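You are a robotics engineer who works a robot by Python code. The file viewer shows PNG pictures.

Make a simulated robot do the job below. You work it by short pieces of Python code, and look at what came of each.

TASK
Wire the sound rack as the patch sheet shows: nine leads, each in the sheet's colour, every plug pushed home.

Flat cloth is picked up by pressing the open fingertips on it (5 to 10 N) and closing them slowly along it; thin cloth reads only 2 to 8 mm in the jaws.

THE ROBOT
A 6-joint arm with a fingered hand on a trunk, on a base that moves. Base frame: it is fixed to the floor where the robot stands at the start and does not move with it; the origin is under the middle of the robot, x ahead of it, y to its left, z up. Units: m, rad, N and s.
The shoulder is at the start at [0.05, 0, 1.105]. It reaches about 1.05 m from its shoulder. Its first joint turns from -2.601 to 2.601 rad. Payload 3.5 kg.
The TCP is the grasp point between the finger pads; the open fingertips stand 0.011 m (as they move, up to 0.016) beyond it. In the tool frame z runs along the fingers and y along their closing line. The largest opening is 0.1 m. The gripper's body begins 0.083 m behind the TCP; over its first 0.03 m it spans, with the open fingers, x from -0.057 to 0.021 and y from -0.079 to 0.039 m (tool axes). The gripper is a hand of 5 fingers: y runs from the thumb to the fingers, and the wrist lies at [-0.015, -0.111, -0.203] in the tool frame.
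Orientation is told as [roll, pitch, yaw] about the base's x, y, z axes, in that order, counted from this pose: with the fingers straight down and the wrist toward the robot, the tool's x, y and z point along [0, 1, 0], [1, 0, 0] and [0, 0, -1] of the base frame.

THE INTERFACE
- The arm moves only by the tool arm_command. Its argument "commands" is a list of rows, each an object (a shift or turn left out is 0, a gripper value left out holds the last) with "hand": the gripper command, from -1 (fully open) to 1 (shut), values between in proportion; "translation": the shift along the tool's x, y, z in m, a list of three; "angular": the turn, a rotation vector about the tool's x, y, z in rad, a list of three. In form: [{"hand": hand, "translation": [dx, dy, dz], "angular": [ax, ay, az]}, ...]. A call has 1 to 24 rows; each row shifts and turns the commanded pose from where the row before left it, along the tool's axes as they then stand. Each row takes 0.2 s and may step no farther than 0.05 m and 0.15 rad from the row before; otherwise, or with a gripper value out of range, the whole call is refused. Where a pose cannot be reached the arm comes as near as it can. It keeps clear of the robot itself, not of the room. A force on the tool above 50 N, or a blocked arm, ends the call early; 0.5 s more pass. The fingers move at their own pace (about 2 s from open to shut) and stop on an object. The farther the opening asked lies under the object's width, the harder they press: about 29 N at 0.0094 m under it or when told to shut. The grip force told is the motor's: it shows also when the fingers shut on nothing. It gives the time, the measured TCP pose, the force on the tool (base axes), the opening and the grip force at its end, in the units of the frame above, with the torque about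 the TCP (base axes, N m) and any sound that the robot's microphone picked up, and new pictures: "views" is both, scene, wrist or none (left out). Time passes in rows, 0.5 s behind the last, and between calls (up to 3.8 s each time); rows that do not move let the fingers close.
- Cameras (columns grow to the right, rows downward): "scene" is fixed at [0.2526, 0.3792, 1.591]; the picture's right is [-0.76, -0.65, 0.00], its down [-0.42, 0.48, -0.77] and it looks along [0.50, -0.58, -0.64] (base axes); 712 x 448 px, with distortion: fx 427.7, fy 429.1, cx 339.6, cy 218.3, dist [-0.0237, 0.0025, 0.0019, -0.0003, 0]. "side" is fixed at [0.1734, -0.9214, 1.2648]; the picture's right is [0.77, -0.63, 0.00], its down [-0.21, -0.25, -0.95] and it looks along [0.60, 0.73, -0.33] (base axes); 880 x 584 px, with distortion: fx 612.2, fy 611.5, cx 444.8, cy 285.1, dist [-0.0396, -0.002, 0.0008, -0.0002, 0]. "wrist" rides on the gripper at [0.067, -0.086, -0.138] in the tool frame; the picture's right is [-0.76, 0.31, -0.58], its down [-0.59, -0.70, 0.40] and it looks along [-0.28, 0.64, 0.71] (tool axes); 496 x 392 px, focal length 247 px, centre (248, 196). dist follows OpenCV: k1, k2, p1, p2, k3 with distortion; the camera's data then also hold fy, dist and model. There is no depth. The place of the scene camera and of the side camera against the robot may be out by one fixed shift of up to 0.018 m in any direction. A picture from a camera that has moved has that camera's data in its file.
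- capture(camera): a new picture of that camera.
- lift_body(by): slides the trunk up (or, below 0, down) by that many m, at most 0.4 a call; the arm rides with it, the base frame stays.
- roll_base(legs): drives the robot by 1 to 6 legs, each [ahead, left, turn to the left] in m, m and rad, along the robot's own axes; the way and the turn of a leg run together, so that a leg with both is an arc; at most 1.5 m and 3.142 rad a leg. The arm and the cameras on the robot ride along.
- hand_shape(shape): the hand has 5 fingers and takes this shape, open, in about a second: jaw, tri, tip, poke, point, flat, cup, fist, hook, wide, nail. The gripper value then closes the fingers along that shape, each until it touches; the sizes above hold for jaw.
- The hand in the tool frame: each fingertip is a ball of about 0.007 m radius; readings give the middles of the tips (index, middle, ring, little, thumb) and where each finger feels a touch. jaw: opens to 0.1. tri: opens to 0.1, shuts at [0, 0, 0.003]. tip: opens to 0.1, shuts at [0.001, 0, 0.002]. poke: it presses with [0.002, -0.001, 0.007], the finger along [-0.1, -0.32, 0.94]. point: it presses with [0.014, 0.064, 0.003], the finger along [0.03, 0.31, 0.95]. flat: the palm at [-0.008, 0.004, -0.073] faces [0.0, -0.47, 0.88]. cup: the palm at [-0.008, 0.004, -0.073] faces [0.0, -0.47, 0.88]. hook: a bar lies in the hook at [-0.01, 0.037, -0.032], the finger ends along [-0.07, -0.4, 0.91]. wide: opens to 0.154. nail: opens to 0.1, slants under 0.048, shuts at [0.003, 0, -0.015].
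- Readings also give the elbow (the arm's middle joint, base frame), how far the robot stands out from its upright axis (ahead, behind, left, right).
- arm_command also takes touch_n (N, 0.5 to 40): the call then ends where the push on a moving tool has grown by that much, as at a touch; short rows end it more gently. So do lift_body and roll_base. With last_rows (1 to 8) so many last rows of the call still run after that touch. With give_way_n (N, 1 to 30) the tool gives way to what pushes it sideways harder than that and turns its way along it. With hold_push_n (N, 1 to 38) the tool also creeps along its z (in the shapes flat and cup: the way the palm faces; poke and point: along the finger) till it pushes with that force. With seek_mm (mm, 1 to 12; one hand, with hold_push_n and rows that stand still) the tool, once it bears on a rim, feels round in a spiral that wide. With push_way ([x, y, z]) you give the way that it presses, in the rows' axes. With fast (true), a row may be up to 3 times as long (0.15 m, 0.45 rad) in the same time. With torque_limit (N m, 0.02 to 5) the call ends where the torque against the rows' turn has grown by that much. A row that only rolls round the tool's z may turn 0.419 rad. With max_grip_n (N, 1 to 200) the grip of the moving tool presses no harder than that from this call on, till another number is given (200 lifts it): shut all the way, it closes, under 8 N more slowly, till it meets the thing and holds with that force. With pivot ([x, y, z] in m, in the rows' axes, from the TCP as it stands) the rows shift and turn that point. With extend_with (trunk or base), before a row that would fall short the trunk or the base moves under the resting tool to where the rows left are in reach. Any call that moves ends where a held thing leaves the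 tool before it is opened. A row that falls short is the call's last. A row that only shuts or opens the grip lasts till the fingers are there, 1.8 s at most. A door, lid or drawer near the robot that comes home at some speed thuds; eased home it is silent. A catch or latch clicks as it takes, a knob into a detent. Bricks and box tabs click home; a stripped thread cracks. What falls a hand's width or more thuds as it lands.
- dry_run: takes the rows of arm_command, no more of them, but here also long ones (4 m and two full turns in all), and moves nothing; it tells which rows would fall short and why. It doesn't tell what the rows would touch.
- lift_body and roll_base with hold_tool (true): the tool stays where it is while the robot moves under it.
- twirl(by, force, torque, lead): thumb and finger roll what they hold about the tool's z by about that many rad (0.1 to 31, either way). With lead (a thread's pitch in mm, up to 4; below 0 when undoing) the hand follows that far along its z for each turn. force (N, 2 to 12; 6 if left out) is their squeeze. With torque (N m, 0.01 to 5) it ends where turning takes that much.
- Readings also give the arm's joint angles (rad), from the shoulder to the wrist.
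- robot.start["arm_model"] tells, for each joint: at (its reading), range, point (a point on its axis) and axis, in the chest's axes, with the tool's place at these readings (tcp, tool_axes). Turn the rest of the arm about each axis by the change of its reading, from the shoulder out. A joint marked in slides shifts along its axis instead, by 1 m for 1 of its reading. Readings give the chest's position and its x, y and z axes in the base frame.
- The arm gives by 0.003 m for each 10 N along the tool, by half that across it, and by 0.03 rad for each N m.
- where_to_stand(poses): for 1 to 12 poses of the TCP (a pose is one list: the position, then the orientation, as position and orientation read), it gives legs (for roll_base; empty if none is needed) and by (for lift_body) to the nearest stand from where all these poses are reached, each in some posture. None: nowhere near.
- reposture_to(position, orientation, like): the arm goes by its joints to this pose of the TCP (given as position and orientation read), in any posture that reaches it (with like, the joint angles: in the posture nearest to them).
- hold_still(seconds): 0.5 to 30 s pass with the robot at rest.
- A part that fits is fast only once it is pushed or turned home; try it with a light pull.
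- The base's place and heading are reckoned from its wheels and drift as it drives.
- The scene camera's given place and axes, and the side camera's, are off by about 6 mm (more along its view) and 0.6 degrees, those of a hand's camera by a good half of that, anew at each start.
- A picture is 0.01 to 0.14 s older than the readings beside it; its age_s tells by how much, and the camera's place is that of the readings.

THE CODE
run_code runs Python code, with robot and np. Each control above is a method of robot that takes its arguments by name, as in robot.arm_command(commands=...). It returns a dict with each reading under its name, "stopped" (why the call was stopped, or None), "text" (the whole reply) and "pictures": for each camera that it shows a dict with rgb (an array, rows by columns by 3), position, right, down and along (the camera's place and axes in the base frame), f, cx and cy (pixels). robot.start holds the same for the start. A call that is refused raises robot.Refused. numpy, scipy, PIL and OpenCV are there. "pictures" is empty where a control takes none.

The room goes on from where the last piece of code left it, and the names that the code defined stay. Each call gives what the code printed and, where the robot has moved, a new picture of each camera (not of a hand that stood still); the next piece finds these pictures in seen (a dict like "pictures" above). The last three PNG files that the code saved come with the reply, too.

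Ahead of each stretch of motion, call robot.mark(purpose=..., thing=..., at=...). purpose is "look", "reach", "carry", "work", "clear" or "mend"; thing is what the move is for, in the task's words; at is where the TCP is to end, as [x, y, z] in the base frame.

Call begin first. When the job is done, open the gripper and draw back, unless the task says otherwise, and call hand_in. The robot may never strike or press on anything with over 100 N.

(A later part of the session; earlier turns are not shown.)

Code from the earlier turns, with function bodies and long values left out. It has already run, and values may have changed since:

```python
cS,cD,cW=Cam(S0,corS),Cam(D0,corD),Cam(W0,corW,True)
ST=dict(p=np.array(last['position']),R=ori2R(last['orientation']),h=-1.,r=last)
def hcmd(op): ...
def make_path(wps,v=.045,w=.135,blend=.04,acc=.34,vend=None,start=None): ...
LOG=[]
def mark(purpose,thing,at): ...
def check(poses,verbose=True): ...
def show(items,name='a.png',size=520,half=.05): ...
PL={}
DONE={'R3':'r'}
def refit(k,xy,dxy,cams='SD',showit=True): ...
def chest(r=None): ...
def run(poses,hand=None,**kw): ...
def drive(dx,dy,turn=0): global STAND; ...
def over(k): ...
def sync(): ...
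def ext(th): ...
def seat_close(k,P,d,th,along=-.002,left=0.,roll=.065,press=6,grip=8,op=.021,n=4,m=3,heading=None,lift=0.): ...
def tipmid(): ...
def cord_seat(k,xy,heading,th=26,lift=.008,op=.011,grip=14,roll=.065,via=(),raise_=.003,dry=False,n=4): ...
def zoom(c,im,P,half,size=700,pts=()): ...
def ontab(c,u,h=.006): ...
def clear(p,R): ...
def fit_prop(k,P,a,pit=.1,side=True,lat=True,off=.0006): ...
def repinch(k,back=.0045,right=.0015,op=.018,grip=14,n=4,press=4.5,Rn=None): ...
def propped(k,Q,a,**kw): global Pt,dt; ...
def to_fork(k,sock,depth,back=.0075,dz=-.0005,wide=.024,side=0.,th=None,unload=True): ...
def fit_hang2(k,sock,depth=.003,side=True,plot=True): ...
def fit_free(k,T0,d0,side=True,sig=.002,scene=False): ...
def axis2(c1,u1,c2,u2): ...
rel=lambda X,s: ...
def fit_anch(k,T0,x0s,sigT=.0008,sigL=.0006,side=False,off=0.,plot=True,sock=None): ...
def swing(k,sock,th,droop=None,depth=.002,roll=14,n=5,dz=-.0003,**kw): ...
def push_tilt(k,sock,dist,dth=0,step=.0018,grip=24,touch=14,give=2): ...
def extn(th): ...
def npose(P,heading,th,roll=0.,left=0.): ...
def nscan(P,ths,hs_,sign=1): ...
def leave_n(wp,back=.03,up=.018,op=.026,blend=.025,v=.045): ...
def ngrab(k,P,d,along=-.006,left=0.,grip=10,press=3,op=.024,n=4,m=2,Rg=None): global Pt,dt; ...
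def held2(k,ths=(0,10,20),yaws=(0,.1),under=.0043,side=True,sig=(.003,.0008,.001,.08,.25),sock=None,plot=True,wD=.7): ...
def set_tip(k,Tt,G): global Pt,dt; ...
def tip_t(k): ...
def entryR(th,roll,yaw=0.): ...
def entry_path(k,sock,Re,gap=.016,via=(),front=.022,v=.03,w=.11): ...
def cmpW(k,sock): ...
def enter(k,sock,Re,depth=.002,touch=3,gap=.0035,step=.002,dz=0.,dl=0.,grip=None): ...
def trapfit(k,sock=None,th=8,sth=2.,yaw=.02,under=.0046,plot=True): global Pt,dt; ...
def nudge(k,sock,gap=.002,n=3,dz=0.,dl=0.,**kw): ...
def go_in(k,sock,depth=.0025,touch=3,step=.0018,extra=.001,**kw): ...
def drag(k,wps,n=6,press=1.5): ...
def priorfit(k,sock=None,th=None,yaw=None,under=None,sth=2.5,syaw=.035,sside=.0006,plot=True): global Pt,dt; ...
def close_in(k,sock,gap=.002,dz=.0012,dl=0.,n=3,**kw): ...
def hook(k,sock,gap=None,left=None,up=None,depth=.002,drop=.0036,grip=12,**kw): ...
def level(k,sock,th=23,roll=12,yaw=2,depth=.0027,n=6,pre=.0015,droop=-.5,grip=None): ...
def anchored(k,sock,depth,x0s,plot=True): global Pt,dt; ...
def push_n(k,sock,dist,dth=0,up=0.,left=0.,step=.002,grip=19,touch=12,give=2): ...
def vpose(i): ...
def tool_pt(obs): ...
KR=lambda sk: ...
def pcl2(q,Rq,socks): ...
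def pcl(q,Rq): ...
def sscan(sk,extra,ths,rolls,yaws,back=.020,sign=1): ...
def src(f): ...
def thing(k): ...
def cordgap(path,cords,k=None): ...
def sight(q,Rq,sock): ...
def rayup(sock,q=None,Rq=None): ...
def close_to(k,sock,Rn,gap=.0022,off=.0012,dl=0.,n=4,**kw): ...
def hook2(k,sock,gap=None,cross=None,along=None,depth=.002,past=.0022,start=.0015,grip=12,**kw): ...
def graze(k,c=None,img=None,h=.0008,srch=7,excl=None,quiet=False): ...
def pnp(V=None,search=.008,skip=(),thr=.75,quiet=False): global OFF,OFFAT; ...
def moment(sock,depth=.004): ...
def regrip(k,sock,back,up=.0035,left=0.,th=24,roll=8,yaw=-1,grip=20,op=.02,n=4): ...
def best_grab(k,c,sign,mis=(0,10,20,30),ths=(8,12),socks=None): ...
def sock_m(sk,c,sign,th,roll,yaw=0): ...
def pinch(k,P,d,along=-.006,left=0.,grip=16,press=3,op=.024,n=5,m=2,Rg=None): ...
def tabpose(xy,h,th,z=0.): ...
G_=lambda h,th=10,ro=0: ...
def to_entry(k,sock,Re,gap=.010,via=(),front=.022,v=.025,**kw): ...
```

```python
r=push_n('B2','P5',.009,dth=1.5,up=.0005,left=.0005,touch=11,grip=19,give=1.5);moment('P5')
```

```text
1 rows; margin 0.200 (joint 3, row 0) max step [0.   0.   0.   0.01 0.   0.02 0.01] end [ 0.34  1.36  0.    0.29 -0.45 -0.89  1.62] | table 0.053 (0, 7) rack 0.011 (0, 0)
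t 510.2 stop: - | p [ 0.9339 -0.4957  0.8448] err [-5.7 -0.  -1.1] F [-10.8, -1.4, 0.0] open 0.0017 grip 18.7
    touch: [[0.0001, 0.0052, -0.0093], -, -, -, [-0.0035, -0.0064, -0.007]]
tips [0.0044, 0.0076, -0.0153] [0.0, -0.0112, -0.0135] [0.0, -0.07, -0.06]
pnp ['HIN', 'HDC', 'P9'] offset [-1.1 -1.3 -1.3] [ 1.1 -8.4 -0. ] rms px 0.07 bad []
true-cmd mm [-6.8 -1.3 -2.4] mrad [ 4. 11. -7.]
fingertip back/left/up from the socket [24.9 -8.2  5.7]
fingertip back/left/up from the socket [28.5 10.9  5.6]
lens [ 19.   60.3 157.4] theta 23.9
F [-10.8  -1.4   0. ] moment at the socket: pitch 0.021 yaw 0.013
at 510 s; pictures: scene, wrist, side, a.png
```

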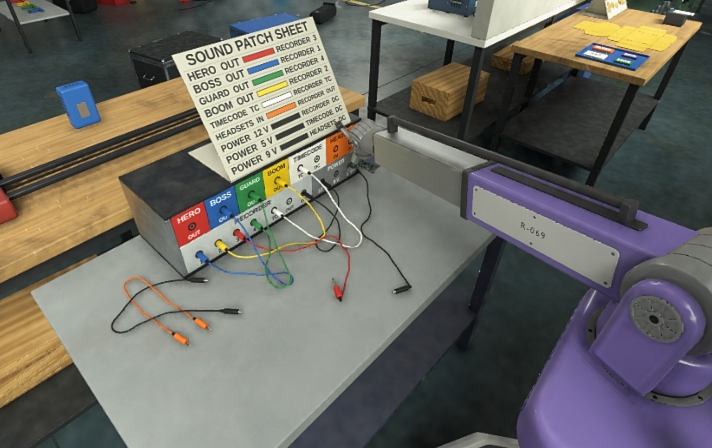

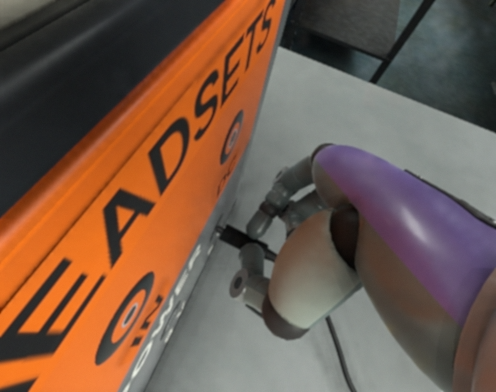

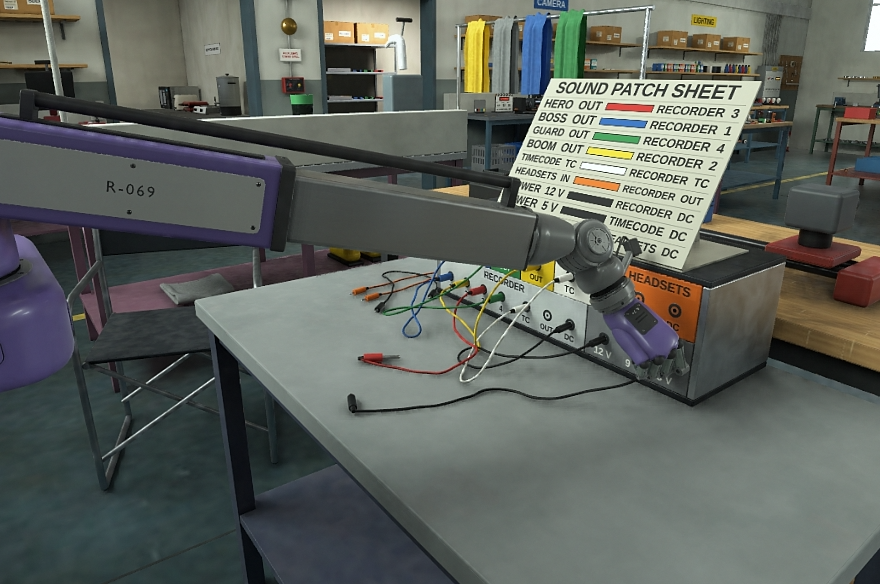

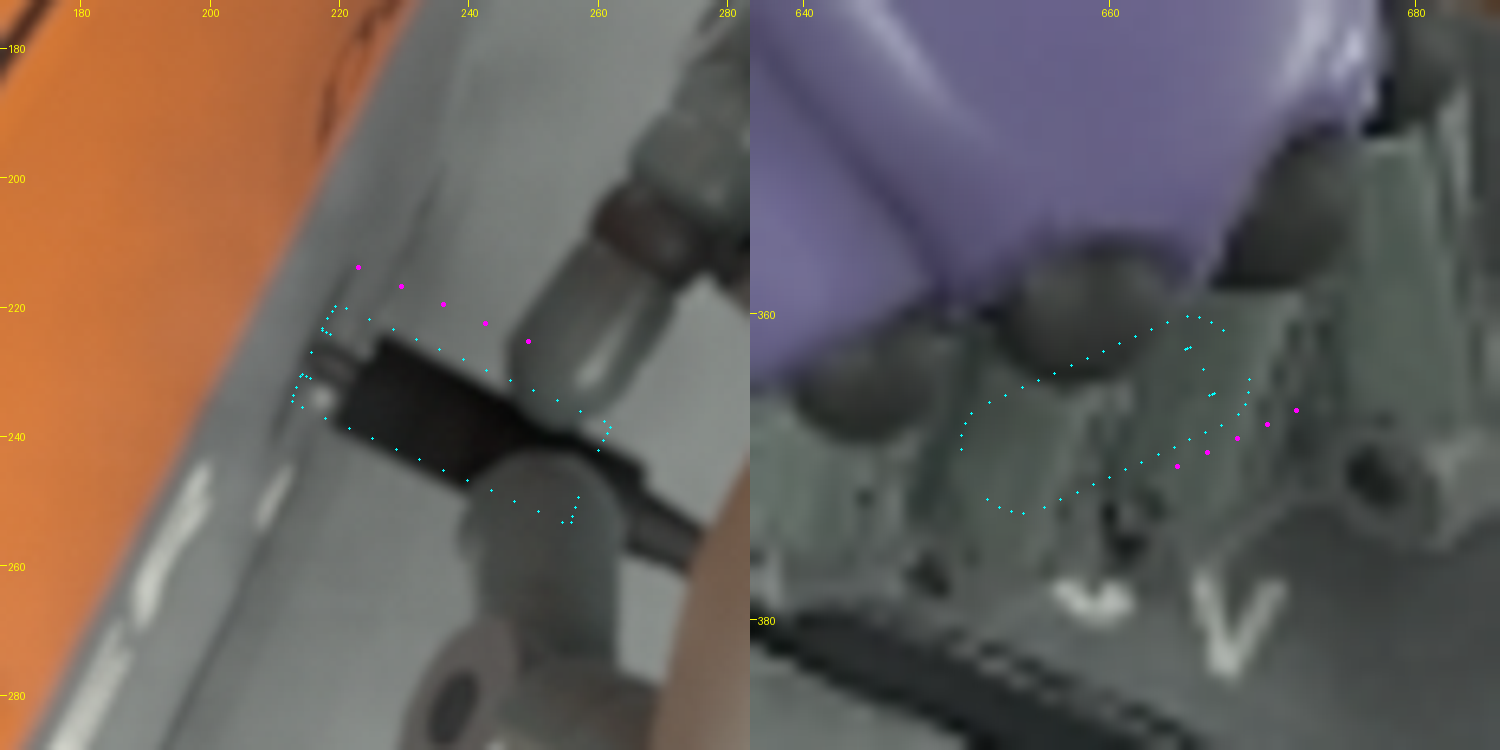

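```python
r=push_n('B2','P5',.009,dth=.5,up=.0,left=-.0003,touch=10,grip=23,give=2);moment('P5')
```

```text
1 rows; margin 0.159 (joint 3, row 0) max step [0.   0.   0.   0.01 0.   0.01 0.  ] end [ 0.34  1.36  0.    0.3  -0.45 -0.89  1.63] | table 0.053 (0, 7) rack 0.002 (0, 0)
t 511.2 stop: stopped in row 3: the held thing left the tool; the commanded pose is now t | p [ 0.9406 -0.4934  0.8442] err [-8.1  3.  -1.7] F [1.0, 2.6, 1.8] open 0.0001 grip 23.4
tips [0.0052, 0.002, -0.0186] [0.0013, -0.0062, -0.0158] [-0.01, -0.01, -0.01]
pnp ['HIN', 'HDC'] offset [-0.1 -1.1  0.2] [-0.4  0.1  1.5] rms px 0.05 bad []
true-cmd mm [-0.1 -1.1  0.2] mrad [ 0.  0. -2.]
fingertip back/left/up from the socket [18.2 -0.3 10.9]
fingertip back/left/up from the socket [20.7  8.4  8.1]
lens [ 12.9  63.8 158.1] theta 24.4
F [1.  2.6 1.8] moment at the socket: pitch 0.018 yaw -0.065
at 511 s; pictures: scene, wrist, side, a.png
```

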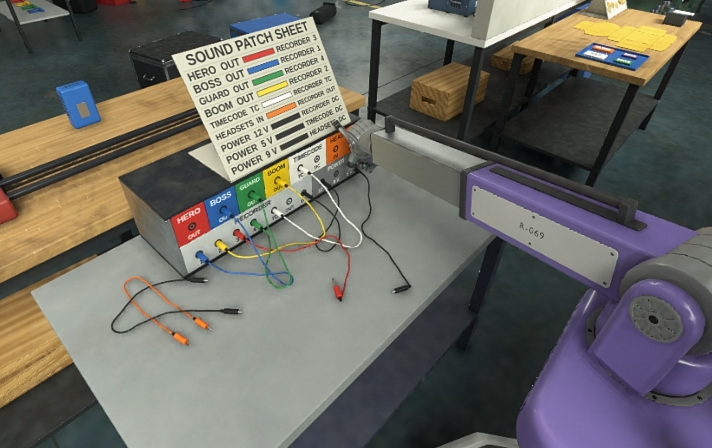

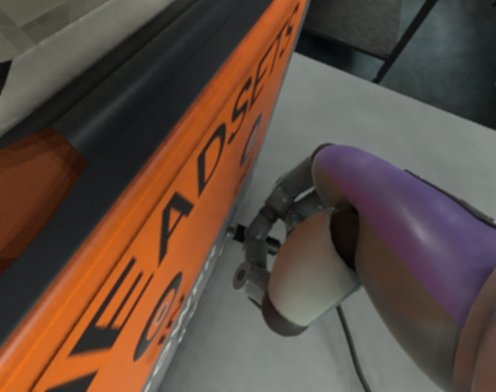

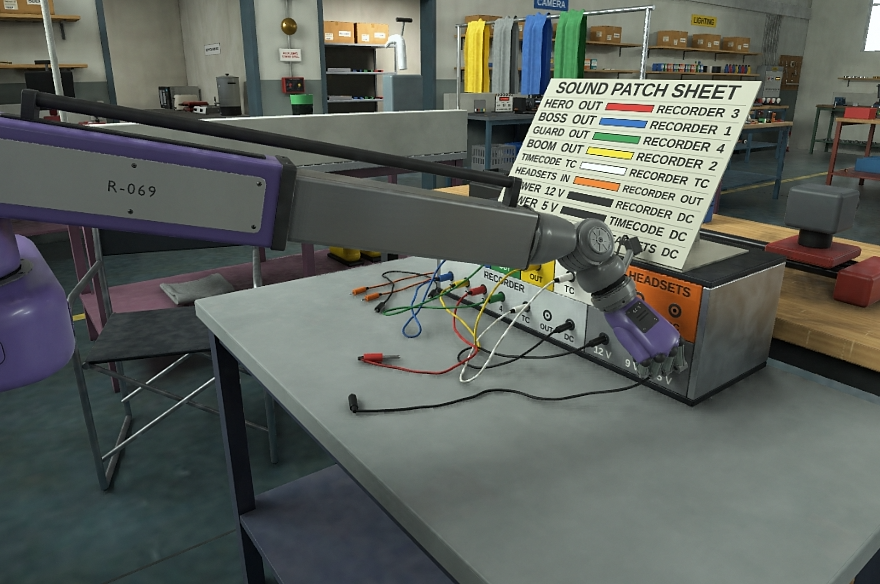

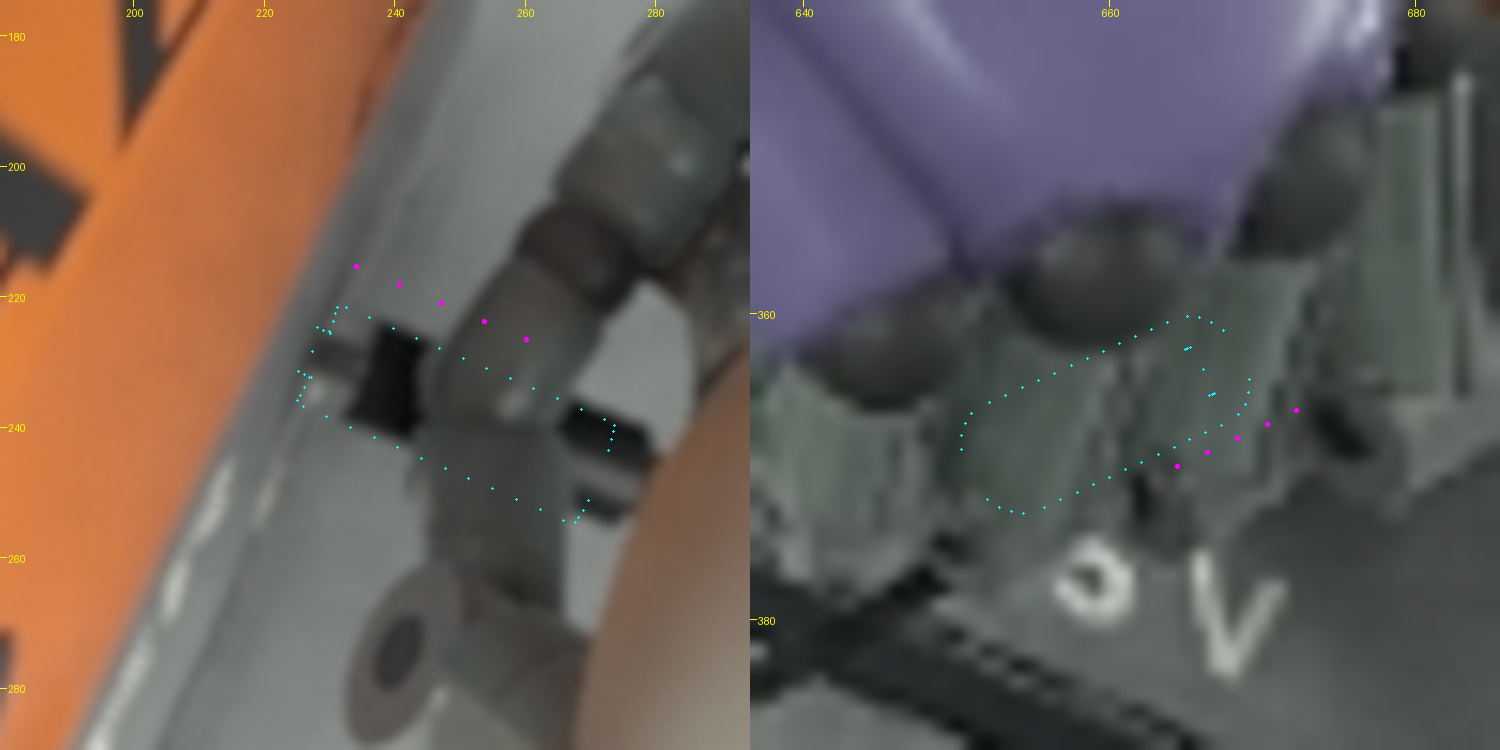

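```python
r=regrip('B2','P5',back=.027,up=.003,left=0.,th=24.5,roll=10,yaw=0,grip=20,op=.021)
```

```text
8 rows; margin 0.194 (joint 3, row 0) max step [0.   0.   0.   0.   0.   0.   0.01] end [ 0.35  1.35  0.    0.29 -0.46 -0.9   1.65] | table 0.047 (3, 7) rack 0.010 (0, 0)
gap to seated plugs 0.068, pin to rack 9.000
t 515.4 stop: - | p [ 0.9308 -0.4982  0.8391] err [-1.3 -2.4 -0.6] F [-1.9, 0.8, 1.0] open 0.0023 grip 19.6
    mean force: [-1.72, 0.93, 0.64]
    touch: [[0.0009, 0.0047, -0.0104], -, -, -, [0.0036, -0.006, -0.008]]
tips [0.0053, 0.0078, -0.0151] [0.0024, -0.0118, -0.0134]
pnp ['HIN', 'HDC', 'P9'] offset [-0.7  0.2  0.3] [3.4 0.2 0.9] rms px 0.06 bad []
true-cmd mm [-2.  -2.2 -0.3] mrad [-1. -0. -2.]
fingertip back/left/up from the socket [27.  -9.5  1.8]
fingertip back/left/up from the socket [29.  10.3  2.4]
F [-1.72  0.93  0.64] moment at the socket: pitch -0.019 yaw -0.004
lens [ 21.9  59.2 153.3]
at 515 s; pictures: scene, wrist, side, a.png
```

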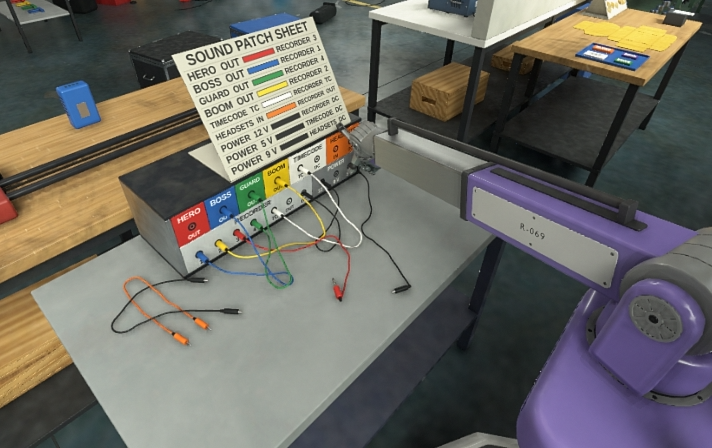

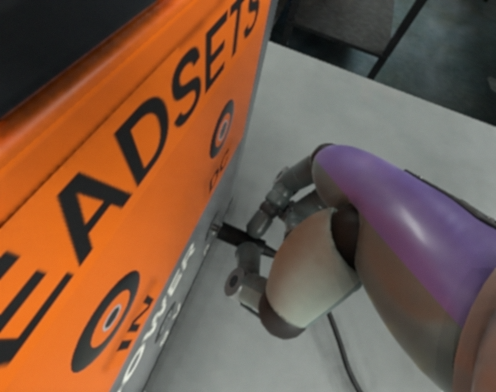

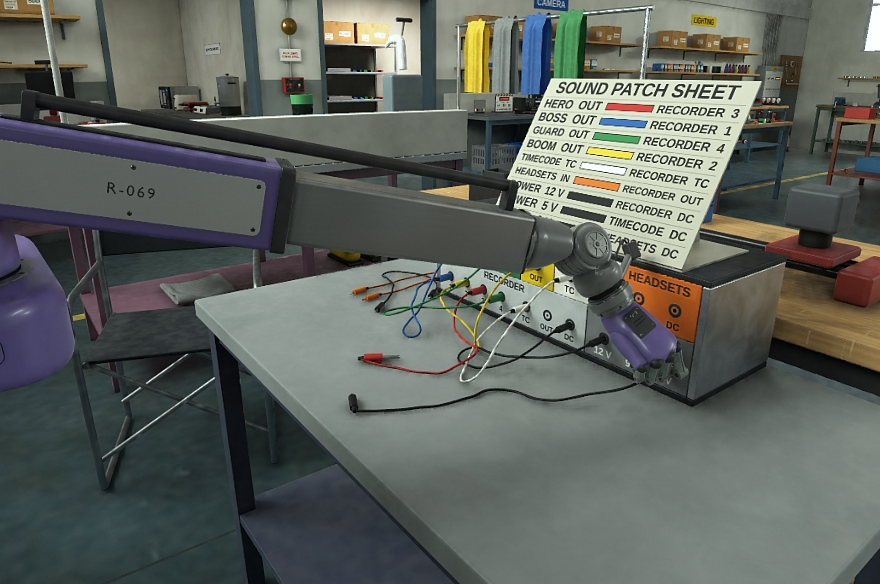

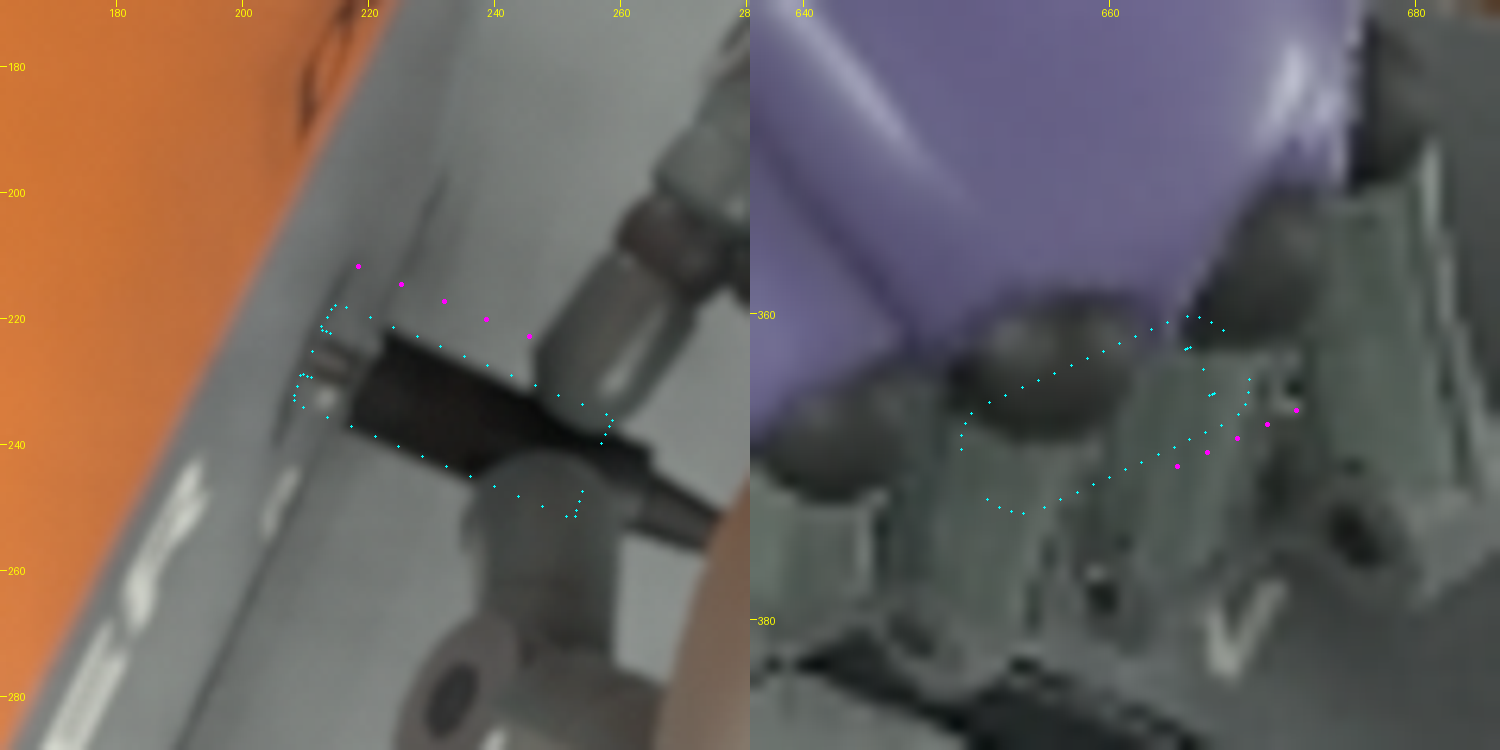

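```python
Q,d=anchored('B2','P5',.0047,[(0,0),(0.03,.12),(0,.2)])
for r_ in LOG[-8:]: print(r_['time'],np.round(r_['position'],4),r_['opening'],r_['touch'][0],r_['touch'][4])
```

```text
-2.053 [-0.0004  0.0001 -0.0001 -0.0083  0.0482]
-2.053 [-0.0004  0.0001 -0.0001 -0.0081  0.0483]
-2.053 [-0.0004  0.0001 -0.0001 -0.0081  0.0484]
droop 2.8; pinch along -6.9 above axis 3.7 mm; theta_rel 21.7 [ 0.0088 -0.0013 -0.0082] [ 0.9289 -0.0002  0.3702]
tip: gap -4.3 left 0.1 up -0.1 mm; axis left -0.008 up 0.048
502.6 [ 0.8484 -0.5228  0.8369] 0.0031 [0.0049, 0.0054, -0.0131] [0.0023, -0.0069, -0.0102]
504.9 [ 0.9142 -0.4928  0.8344] 0.0031 [0.0032, 0.0055, -0.0135] [0.0021, -0.0051, -0.0109]
505.9 [ 0.924  -0.4939  0.8356] 0.0031 [0.004, 0.0059, -0.0126] [0.0025, -0.0046, -0.0096]
507.2 [ 0.9294 -0.4973  0.8337] 0.0031 [0.0028, 0.0059, -0.0112] [0.0, -0.0051, -0.009]
509.0 [ 0.9286 -0.4927  0.8429] 0.0032 [0.0026, 0.0062, -0.0105] [-0.0011, -0.0047, -0.0086]
510.2 [ 0.9346 -0.4939  0.8448] 0.0017 [0.0001, 0.0052, -0.0093] [-0.0035, -0.0064, -0.007]
Traceback (most recent call last):
  File "code284", line 2, in <module>
    for r_ in LOG[-8:]: print(r_['time'],np.round(r_['position'],4),r_['opening'],r_['touch'][0],r_['touch'][4])
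                                                                                  ~~^^^^^^^^^
KeyError: 'touch'
at 515 s; pictures: a.png
```

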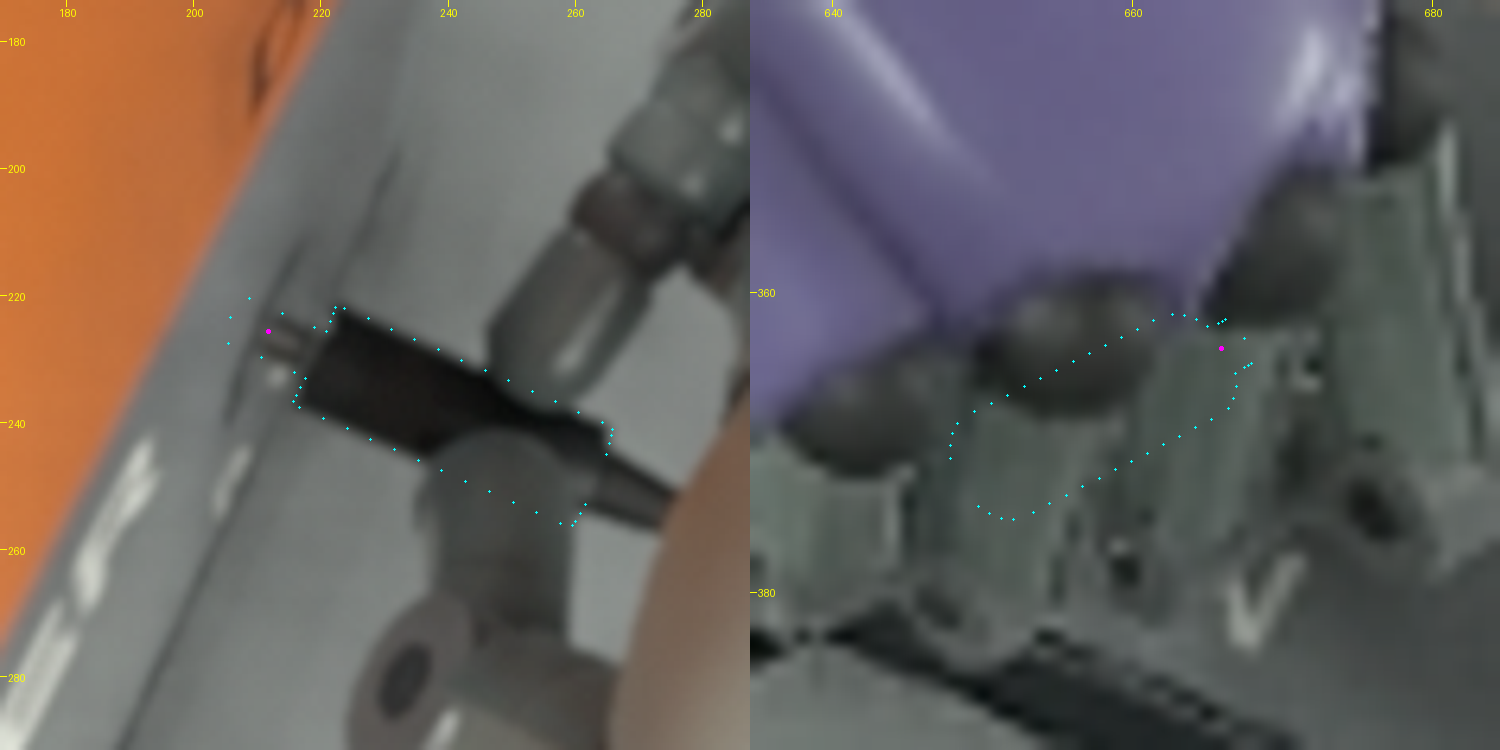

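```python
r=regrip('B2','P5',back=.0275,up=-.0012,left=0.0,th=24.5,roll=10,yaw=0,grip=19,op=.019,n=3)
```

```text
7 rows; margin 0.208 (joint 3, row 3) max step [0. 0. 0. 0. 0. 0. 0.] end [ 0.34  1.35  0.    0.29 -0.46 -0.9   1.65] | table 0.044 (3, 7) rack 0.012 (3, 16)
gap to seated plugs 0.068, pin to rack 9.000
t 519.8 stop: - | p [ 0.9318 -0.4964  0.8364] err [-1.7 -1.7  0.3] F [-0.1, 1.1, 0.2] open 0.005 grip 18.9
    mean force: [-0.43, -0.04, 0.66]
    touch: [[0.0039, 0.0064, -0.0149], -, -, -, [0.0017, -0.0048, -0.014]]
tips [0.0038, 0.0085, -0.016] [0.0022, -0.0116, -0.0149]
pnp ['HIN', 'HDC', 'P9'] offset [-0.1 -0.3 -0.5] [ 2.8 -0.9  0.9] rms px 0.05 bad []
true-cmd mm [-1.8 -2.  -0.2] mrad [-2.  0. -3.]
fingertip back/left/up from the socket [27.2 -8.8 -1.7]
fingertip back/left/up from the socket [28.2 11.3  0.1]
F [-0.43 -0.04  0.66] moment at the socket: pitch -0.015 yaw -0.037
lens [ 20.1  60.7 149.8]
at 520 s; pictures: scene, wrist, side, a.png
```

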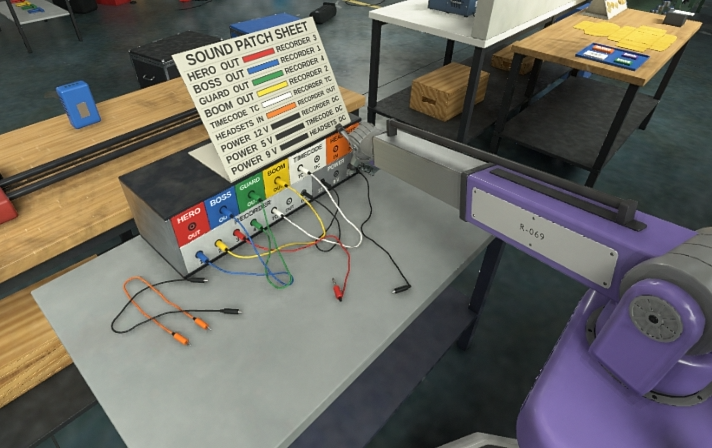

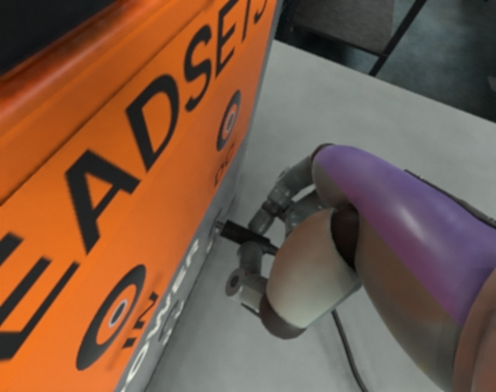

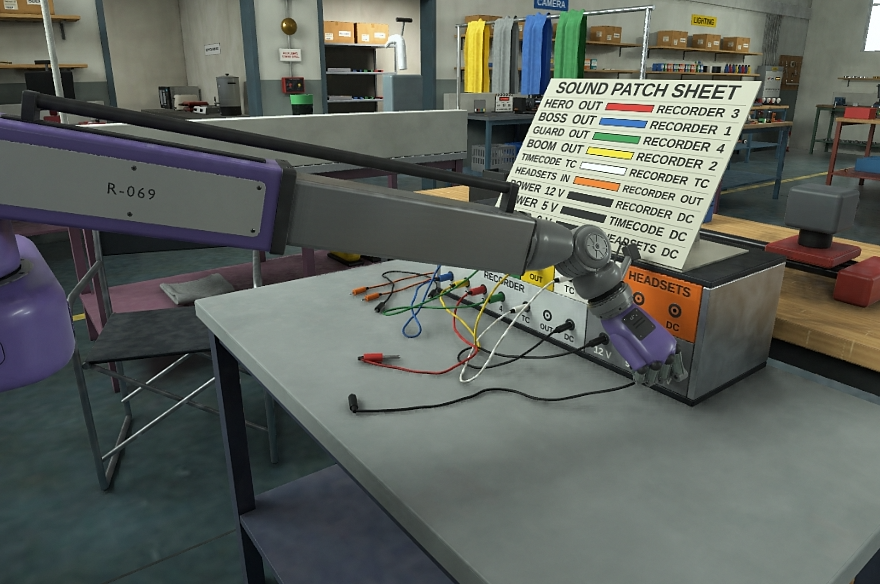

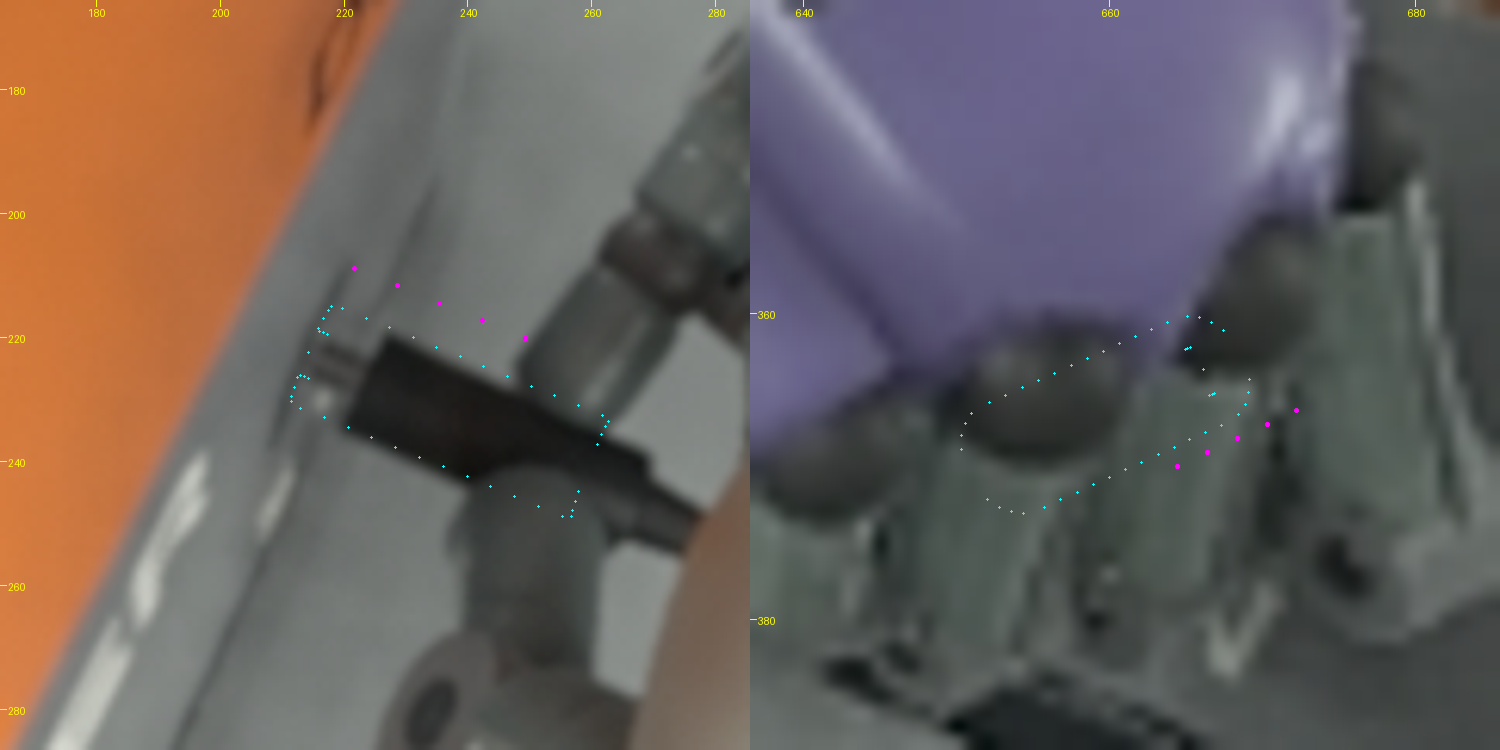

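```python
r=push_n('B2','P5',.0145,dth=1,up=.0015,left=0,touch=20,grip=22,give=1.5);moment('P5')
```

```text
1 rows; margin 0.157 (joint 3, row 0) max step [0.   0.   0.   0.01 0.01 0.01 0.01] end [ 0.34  1.35  0.    0.3  -0.46 -0.88  1.67] | table 0.044 (0, 7) rack 0.003 (0, 0)
t 521.9 stop: - | p [ 0.9426 -0.498   0.8398] err [-5.6 -2.6  2.2] F [-15.1, -2.0, 1.4] open 0.0049 grip 21.9
    touch: [[0.0043, 0.0051, -0.0149], -, -, -, [-0.0005, -0.0058, -0.0144]]
    heard: snap
tips [0.0053, 0.0088, -0.017] [-0.0026, -0.01, -0.0148] [0.03, -0.19, -0.12]
pnp ['HIN', 'HDC'] offset [-0.8 -0.3 -1.2] [-0.3  0.4  1.5] rms px 0.05 bad []
true-cmd mm [-6.4 -2.9  0.9] mrad [  7.  -6. -11.]
fingertip back/left/up from the socket [ 16.5 -10.5   2.3]
fingertip back/left/up from the socket [22.6  9.   0.4]
lens [ 13.4  58.1 153. ] theta 25.9
F [-15.1  -2.    1.4] moment at the socket: pitch 0.038 yaw -0.053
at 522 s; pictures: scene, wrist, side, a.png
```

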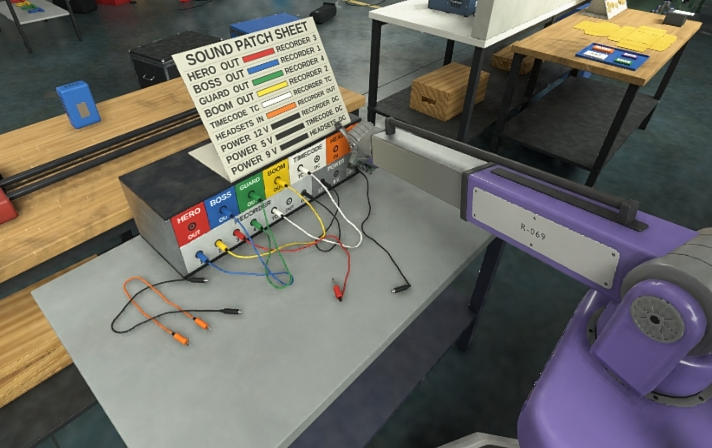

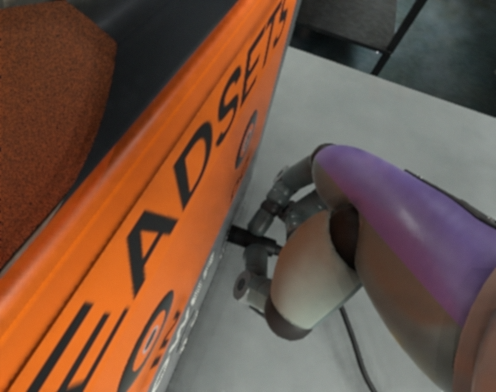

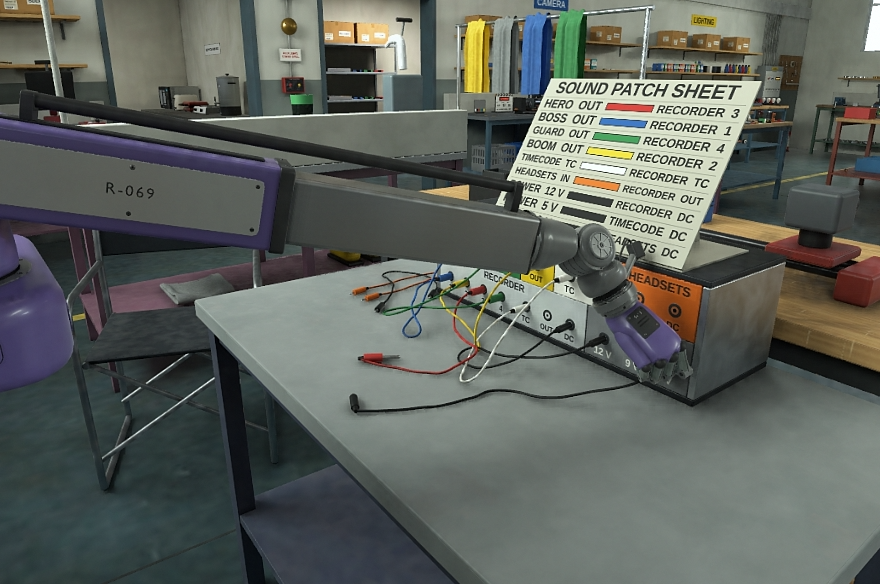

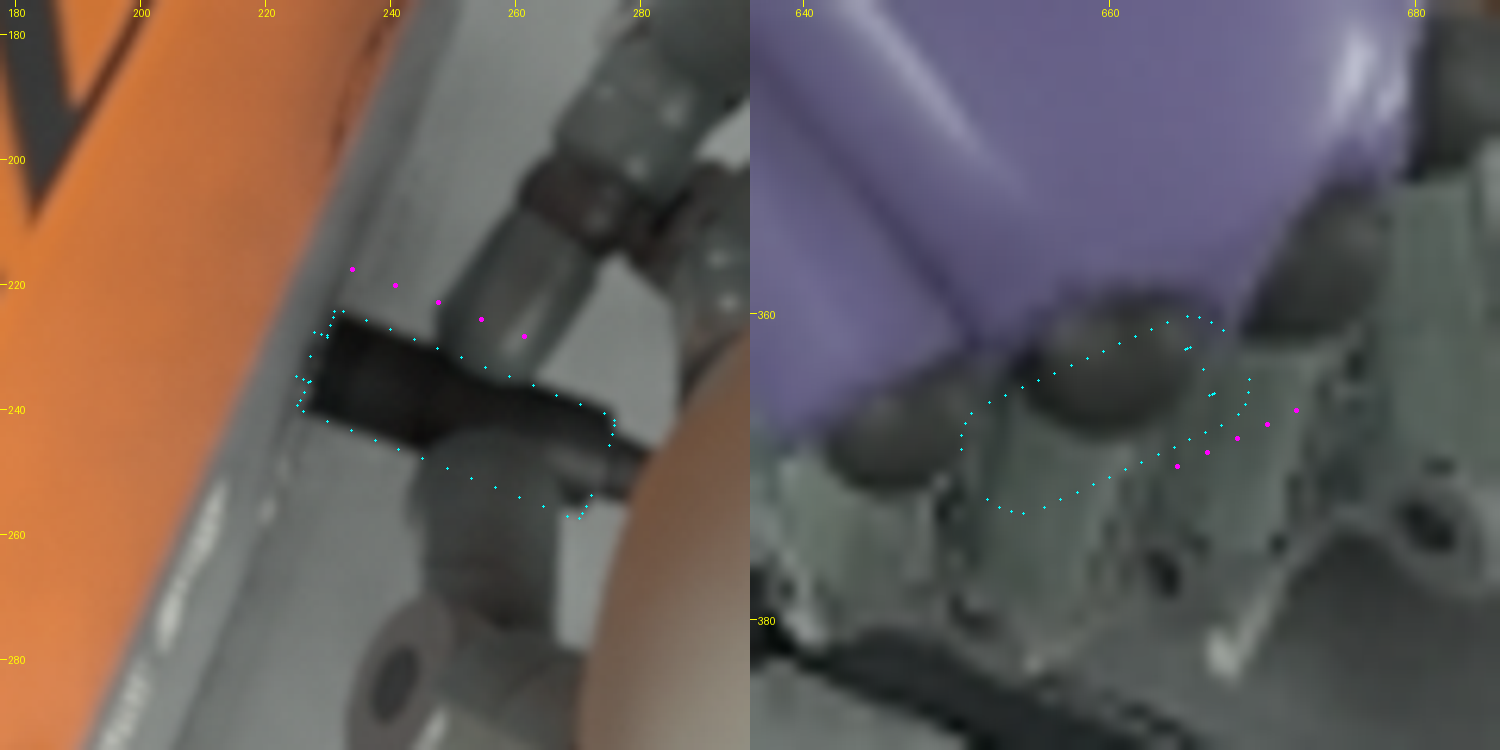

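```python
DONE['P5']='B'
q=ontab(cS,(402,290.5));q2=ontab(cS,(410,287));it=refit('B1',q[:2],(q-q2)[:2]);
q=ontab(cS,(337.5,291));q2=ontab(cS,(340,299));it+=refit('r2',q[:2],(q-q2)[:2])
q=ontab(cS,(231,311));q2=ontab(cS,(222,311));it+=refit('A2',q[:2],(q-q2)[:2],cams='S')
show(it,size=400,half=.045)
for k in('B1','r2','A2'): print(k,PL[k][0].round(3),round(np.degrees(np.arctan2(PL[k][1][1],PL[k][1][0]))))
c0,Rc=chest()
for by in(-.16,-.1,-.04):
    print(by,[(bx,best_grab('B1',np.array([bx,by,c0[2]]),-1,ths=(10,))) for bx in(0,-.03,-.05,-.07,-.09)])
print([(bx,by,best_grab('A2',np.array([bx,by,c0[2]]),-1,ths=(10,))) for bx in(.08,.11,.14) for by in(-.16,-.1)])
```

```text
B1 [ 0.569  -0.2276  0.8059] [0.4496 0.8932 0.    ]
r2 [ 0.6723 -0.1207  0.8077] [ 0.8391 -0.544   0.    ]
A2 [0.8187 0.0777 0.8059] [-0.8053 -0.5929  0.    ]
B1 [ 0.569 -0.228  0.806] 63
r2 [ 0.672 -0.121  0.808] -33
A2 [0.819 0.078 0.806] -144
-0.16 [(0, '   -  '), (-0.03, '+20/10'), (-0.05, ' +0/10'), (-0.07, ' +0/10'), (-0.09, ' +0/10')]
-0.1 [(0, '+30/10'), (-0.03, ' +0/10'), (-0.05, ' +0/10'), (-0.07, ' +0/10'), (-0.09, ' +0/10')]
-0.04 [(0, '+10/10'), (-0.03, ' +0/10'), (-0.05, ' +0/10'), (-0.07, ' +0/10'), (-0.09, ' +0/10')]
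[(0.08, -0.16, '-30/10'), (0.08, -0.1, '-30/10'), (0.11, -0.16, '-20/10'), (0.11, -0.1, '-10/10'), (0.14, -0.16, '-10/10'), (0.14, -0.1, '-10/10')]
at 522 s; pictures: a.png
```

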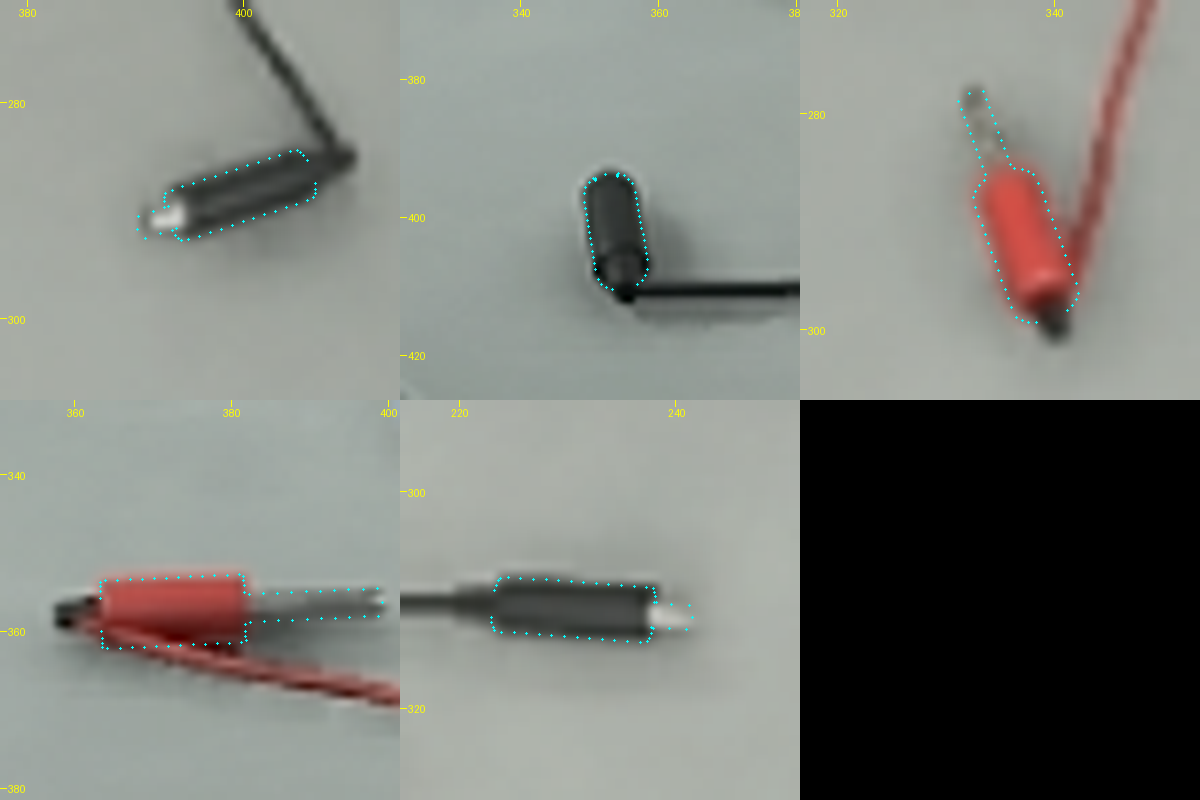

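```python
path=leave_n([(np.array([.85,-.44,.895]),G_(15,18,4))],op=.025);h=hcmd(.025)
mark('clear','black lead, first plug',path[4][0])
r=run(path[:3],[1.,h,h],max_grip_n=16);print(r['fingertips'][0],r['fingertips'][4])
P,d=PL['B1'];pg,Rg=npose(P-d*.0065,64,10);hov=pg+[0,0,.011]
if not r['stopped']:
    mark('reach',thing('B1'),hov);r=run(path[3:],h);ST['h']=h
    drive(-.13,.05)
    path=make_path([(hov+[.02,-.01,.035],Rg),(hov,Rg)],blend=.025,acc=.3);m=check(path)
    if m[0]>.01: r=run(path,h);P,d=over('B1')
```

```text
7 rows; margin 0.226 (joint 3, row 0) max step [0.01 0.01 0.   0.03 0.01 0.   0.11] end [ 0.32  1.4   0.    0.18 -0.43 -0.88  1.29] | table 0.050 (0, 7) rack 0.018 (0, 0)
gap to seated plugs 0.044, pin to rack 9.000
t 523.0 stop: - | p [ 0.94   -0.4986  0.8376] err [-0.8 -0.5 -1. ] F [-0.1, -0.7, -0.7] open 0.0148 grip 0.1
[0.0042, 0.0133, -0.0159] [-0.0019, -0.015, -0.0153]
t 525.0 stop: - | p [ 0.8484 -0.439   0.8945] err [-1.6  1.  -0.5] F [-0.1, 0.0, -0.9] open 0.0261 grip 0.0
t 526.4 stop: - | p [ 0.7184 -0.3891  0.8937] err [0. 0. 0.] F [-0.2, 0.4, -0.4] open 0.0261 grip 0.0
[-0.0472, -0.1065, 0.009]
10 rows; margin 0.105 (joint 3, row 9) max step [0.01 0.05 0.   0.02 0.09 0.06 0.19] end [ 0.27  1.16  0.    0.02  0.05 -0.49  0.21] | table 0.015 (9, 12) rack 0.232 (0, 3)
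t 528.9 stop: - | p [ 0.5661 -0.2335  0.8043] err [-0.2  0.6  0. ] F [0.2, 0.5, 0.2] open 0.0261 grip 0.0
pnp ['P9'] offset [-0.2 -0.5  0.3] [-0.4  0.1  0.5] rms px 0.02 bad []
true-cmd mm [-0.4  0.1  0.3] mrad [ 2. -1. -1.]
planned plug from pinch along/left/up mm [  6.6  -0.4 -14.2] turn -0.0
seen plug from pinch along/left/up mm [  2.7   0.4 -14.2] turn 0.049
at 529 s; pictures: scene, wrist, side, a.png
```

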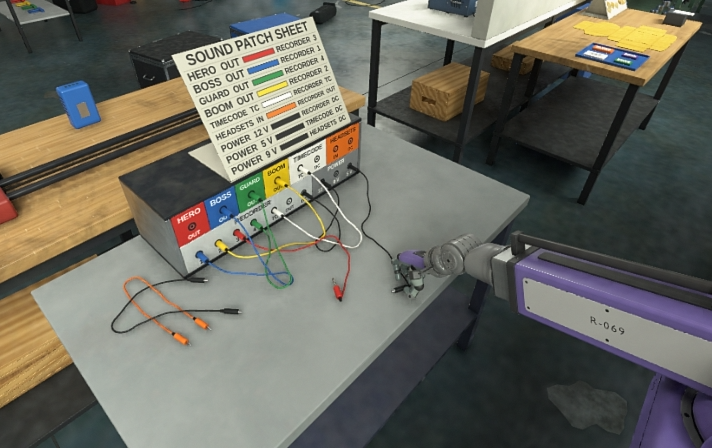

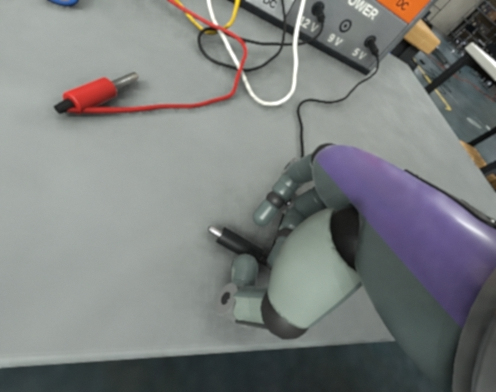

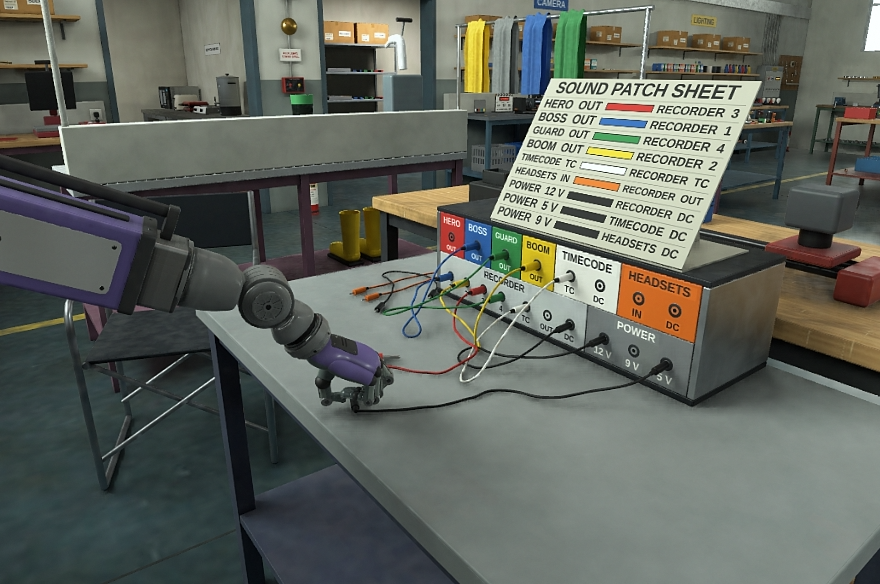

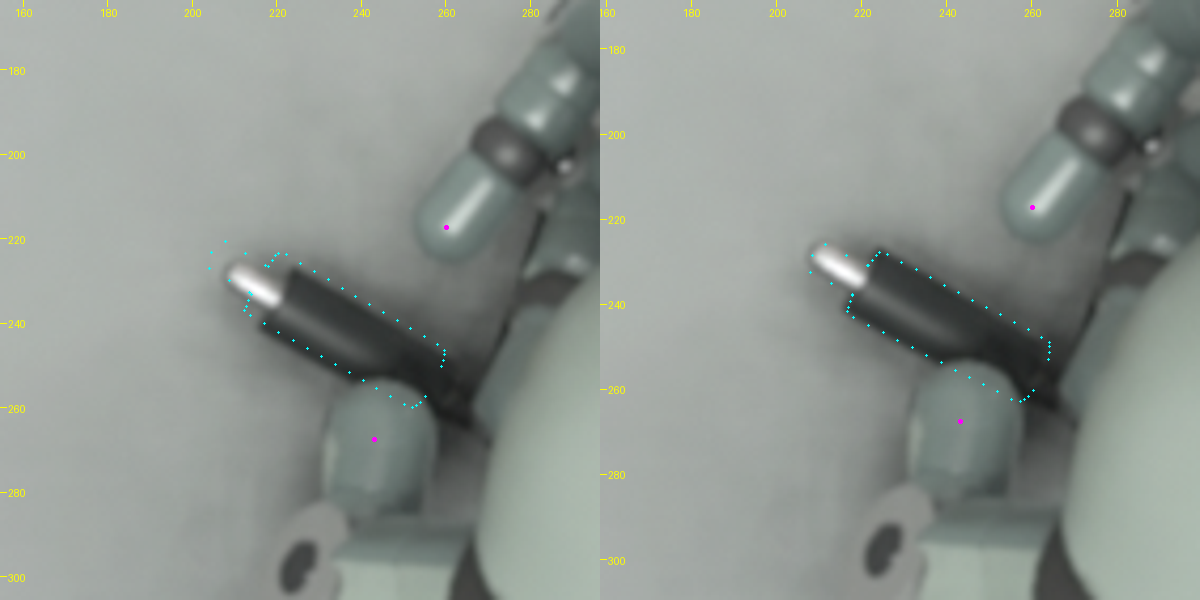

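```python
ngrab('B1',P,d,along=-.0065,grip=16,op=.025,n=5,Rg=G_(70,10))
```

```text
t 531.3 stop: - | p [ 0.5644 -0.2362  0.7934] err [0.2 1.2 0.1] F [1.0, -0.3, 2.7] open 0.0065 grip 16.0
    mean force: [0.06, 0.34, 3.02]
    touch: [[0.0069, 0.0048, -0.0141], -, -, -, [0.0055, -0.0069, -0.0113]]
tips [0.0069, 0.009, -0.0163] [0.0031, -0.0121, -0.0166]
pnp ['P9'] offset [-0.8 -1.2 -0.5] [0.5 0.2 1. ] rms px 0.03 bad []
true-cmd mm [-0.5  0.  -0.3] mrad [-2.  1. -2.]
in hand [ 0.0108 -0.0007 -0.0113] [ 0.9778 -0.1219  0.1701] under the tips by 4.1 mm
tips along from centre [-0.0059, -0.0071] heights [0.0099 0.0095]
at 531 s; pictures: scene, wrist, side, a.png
```

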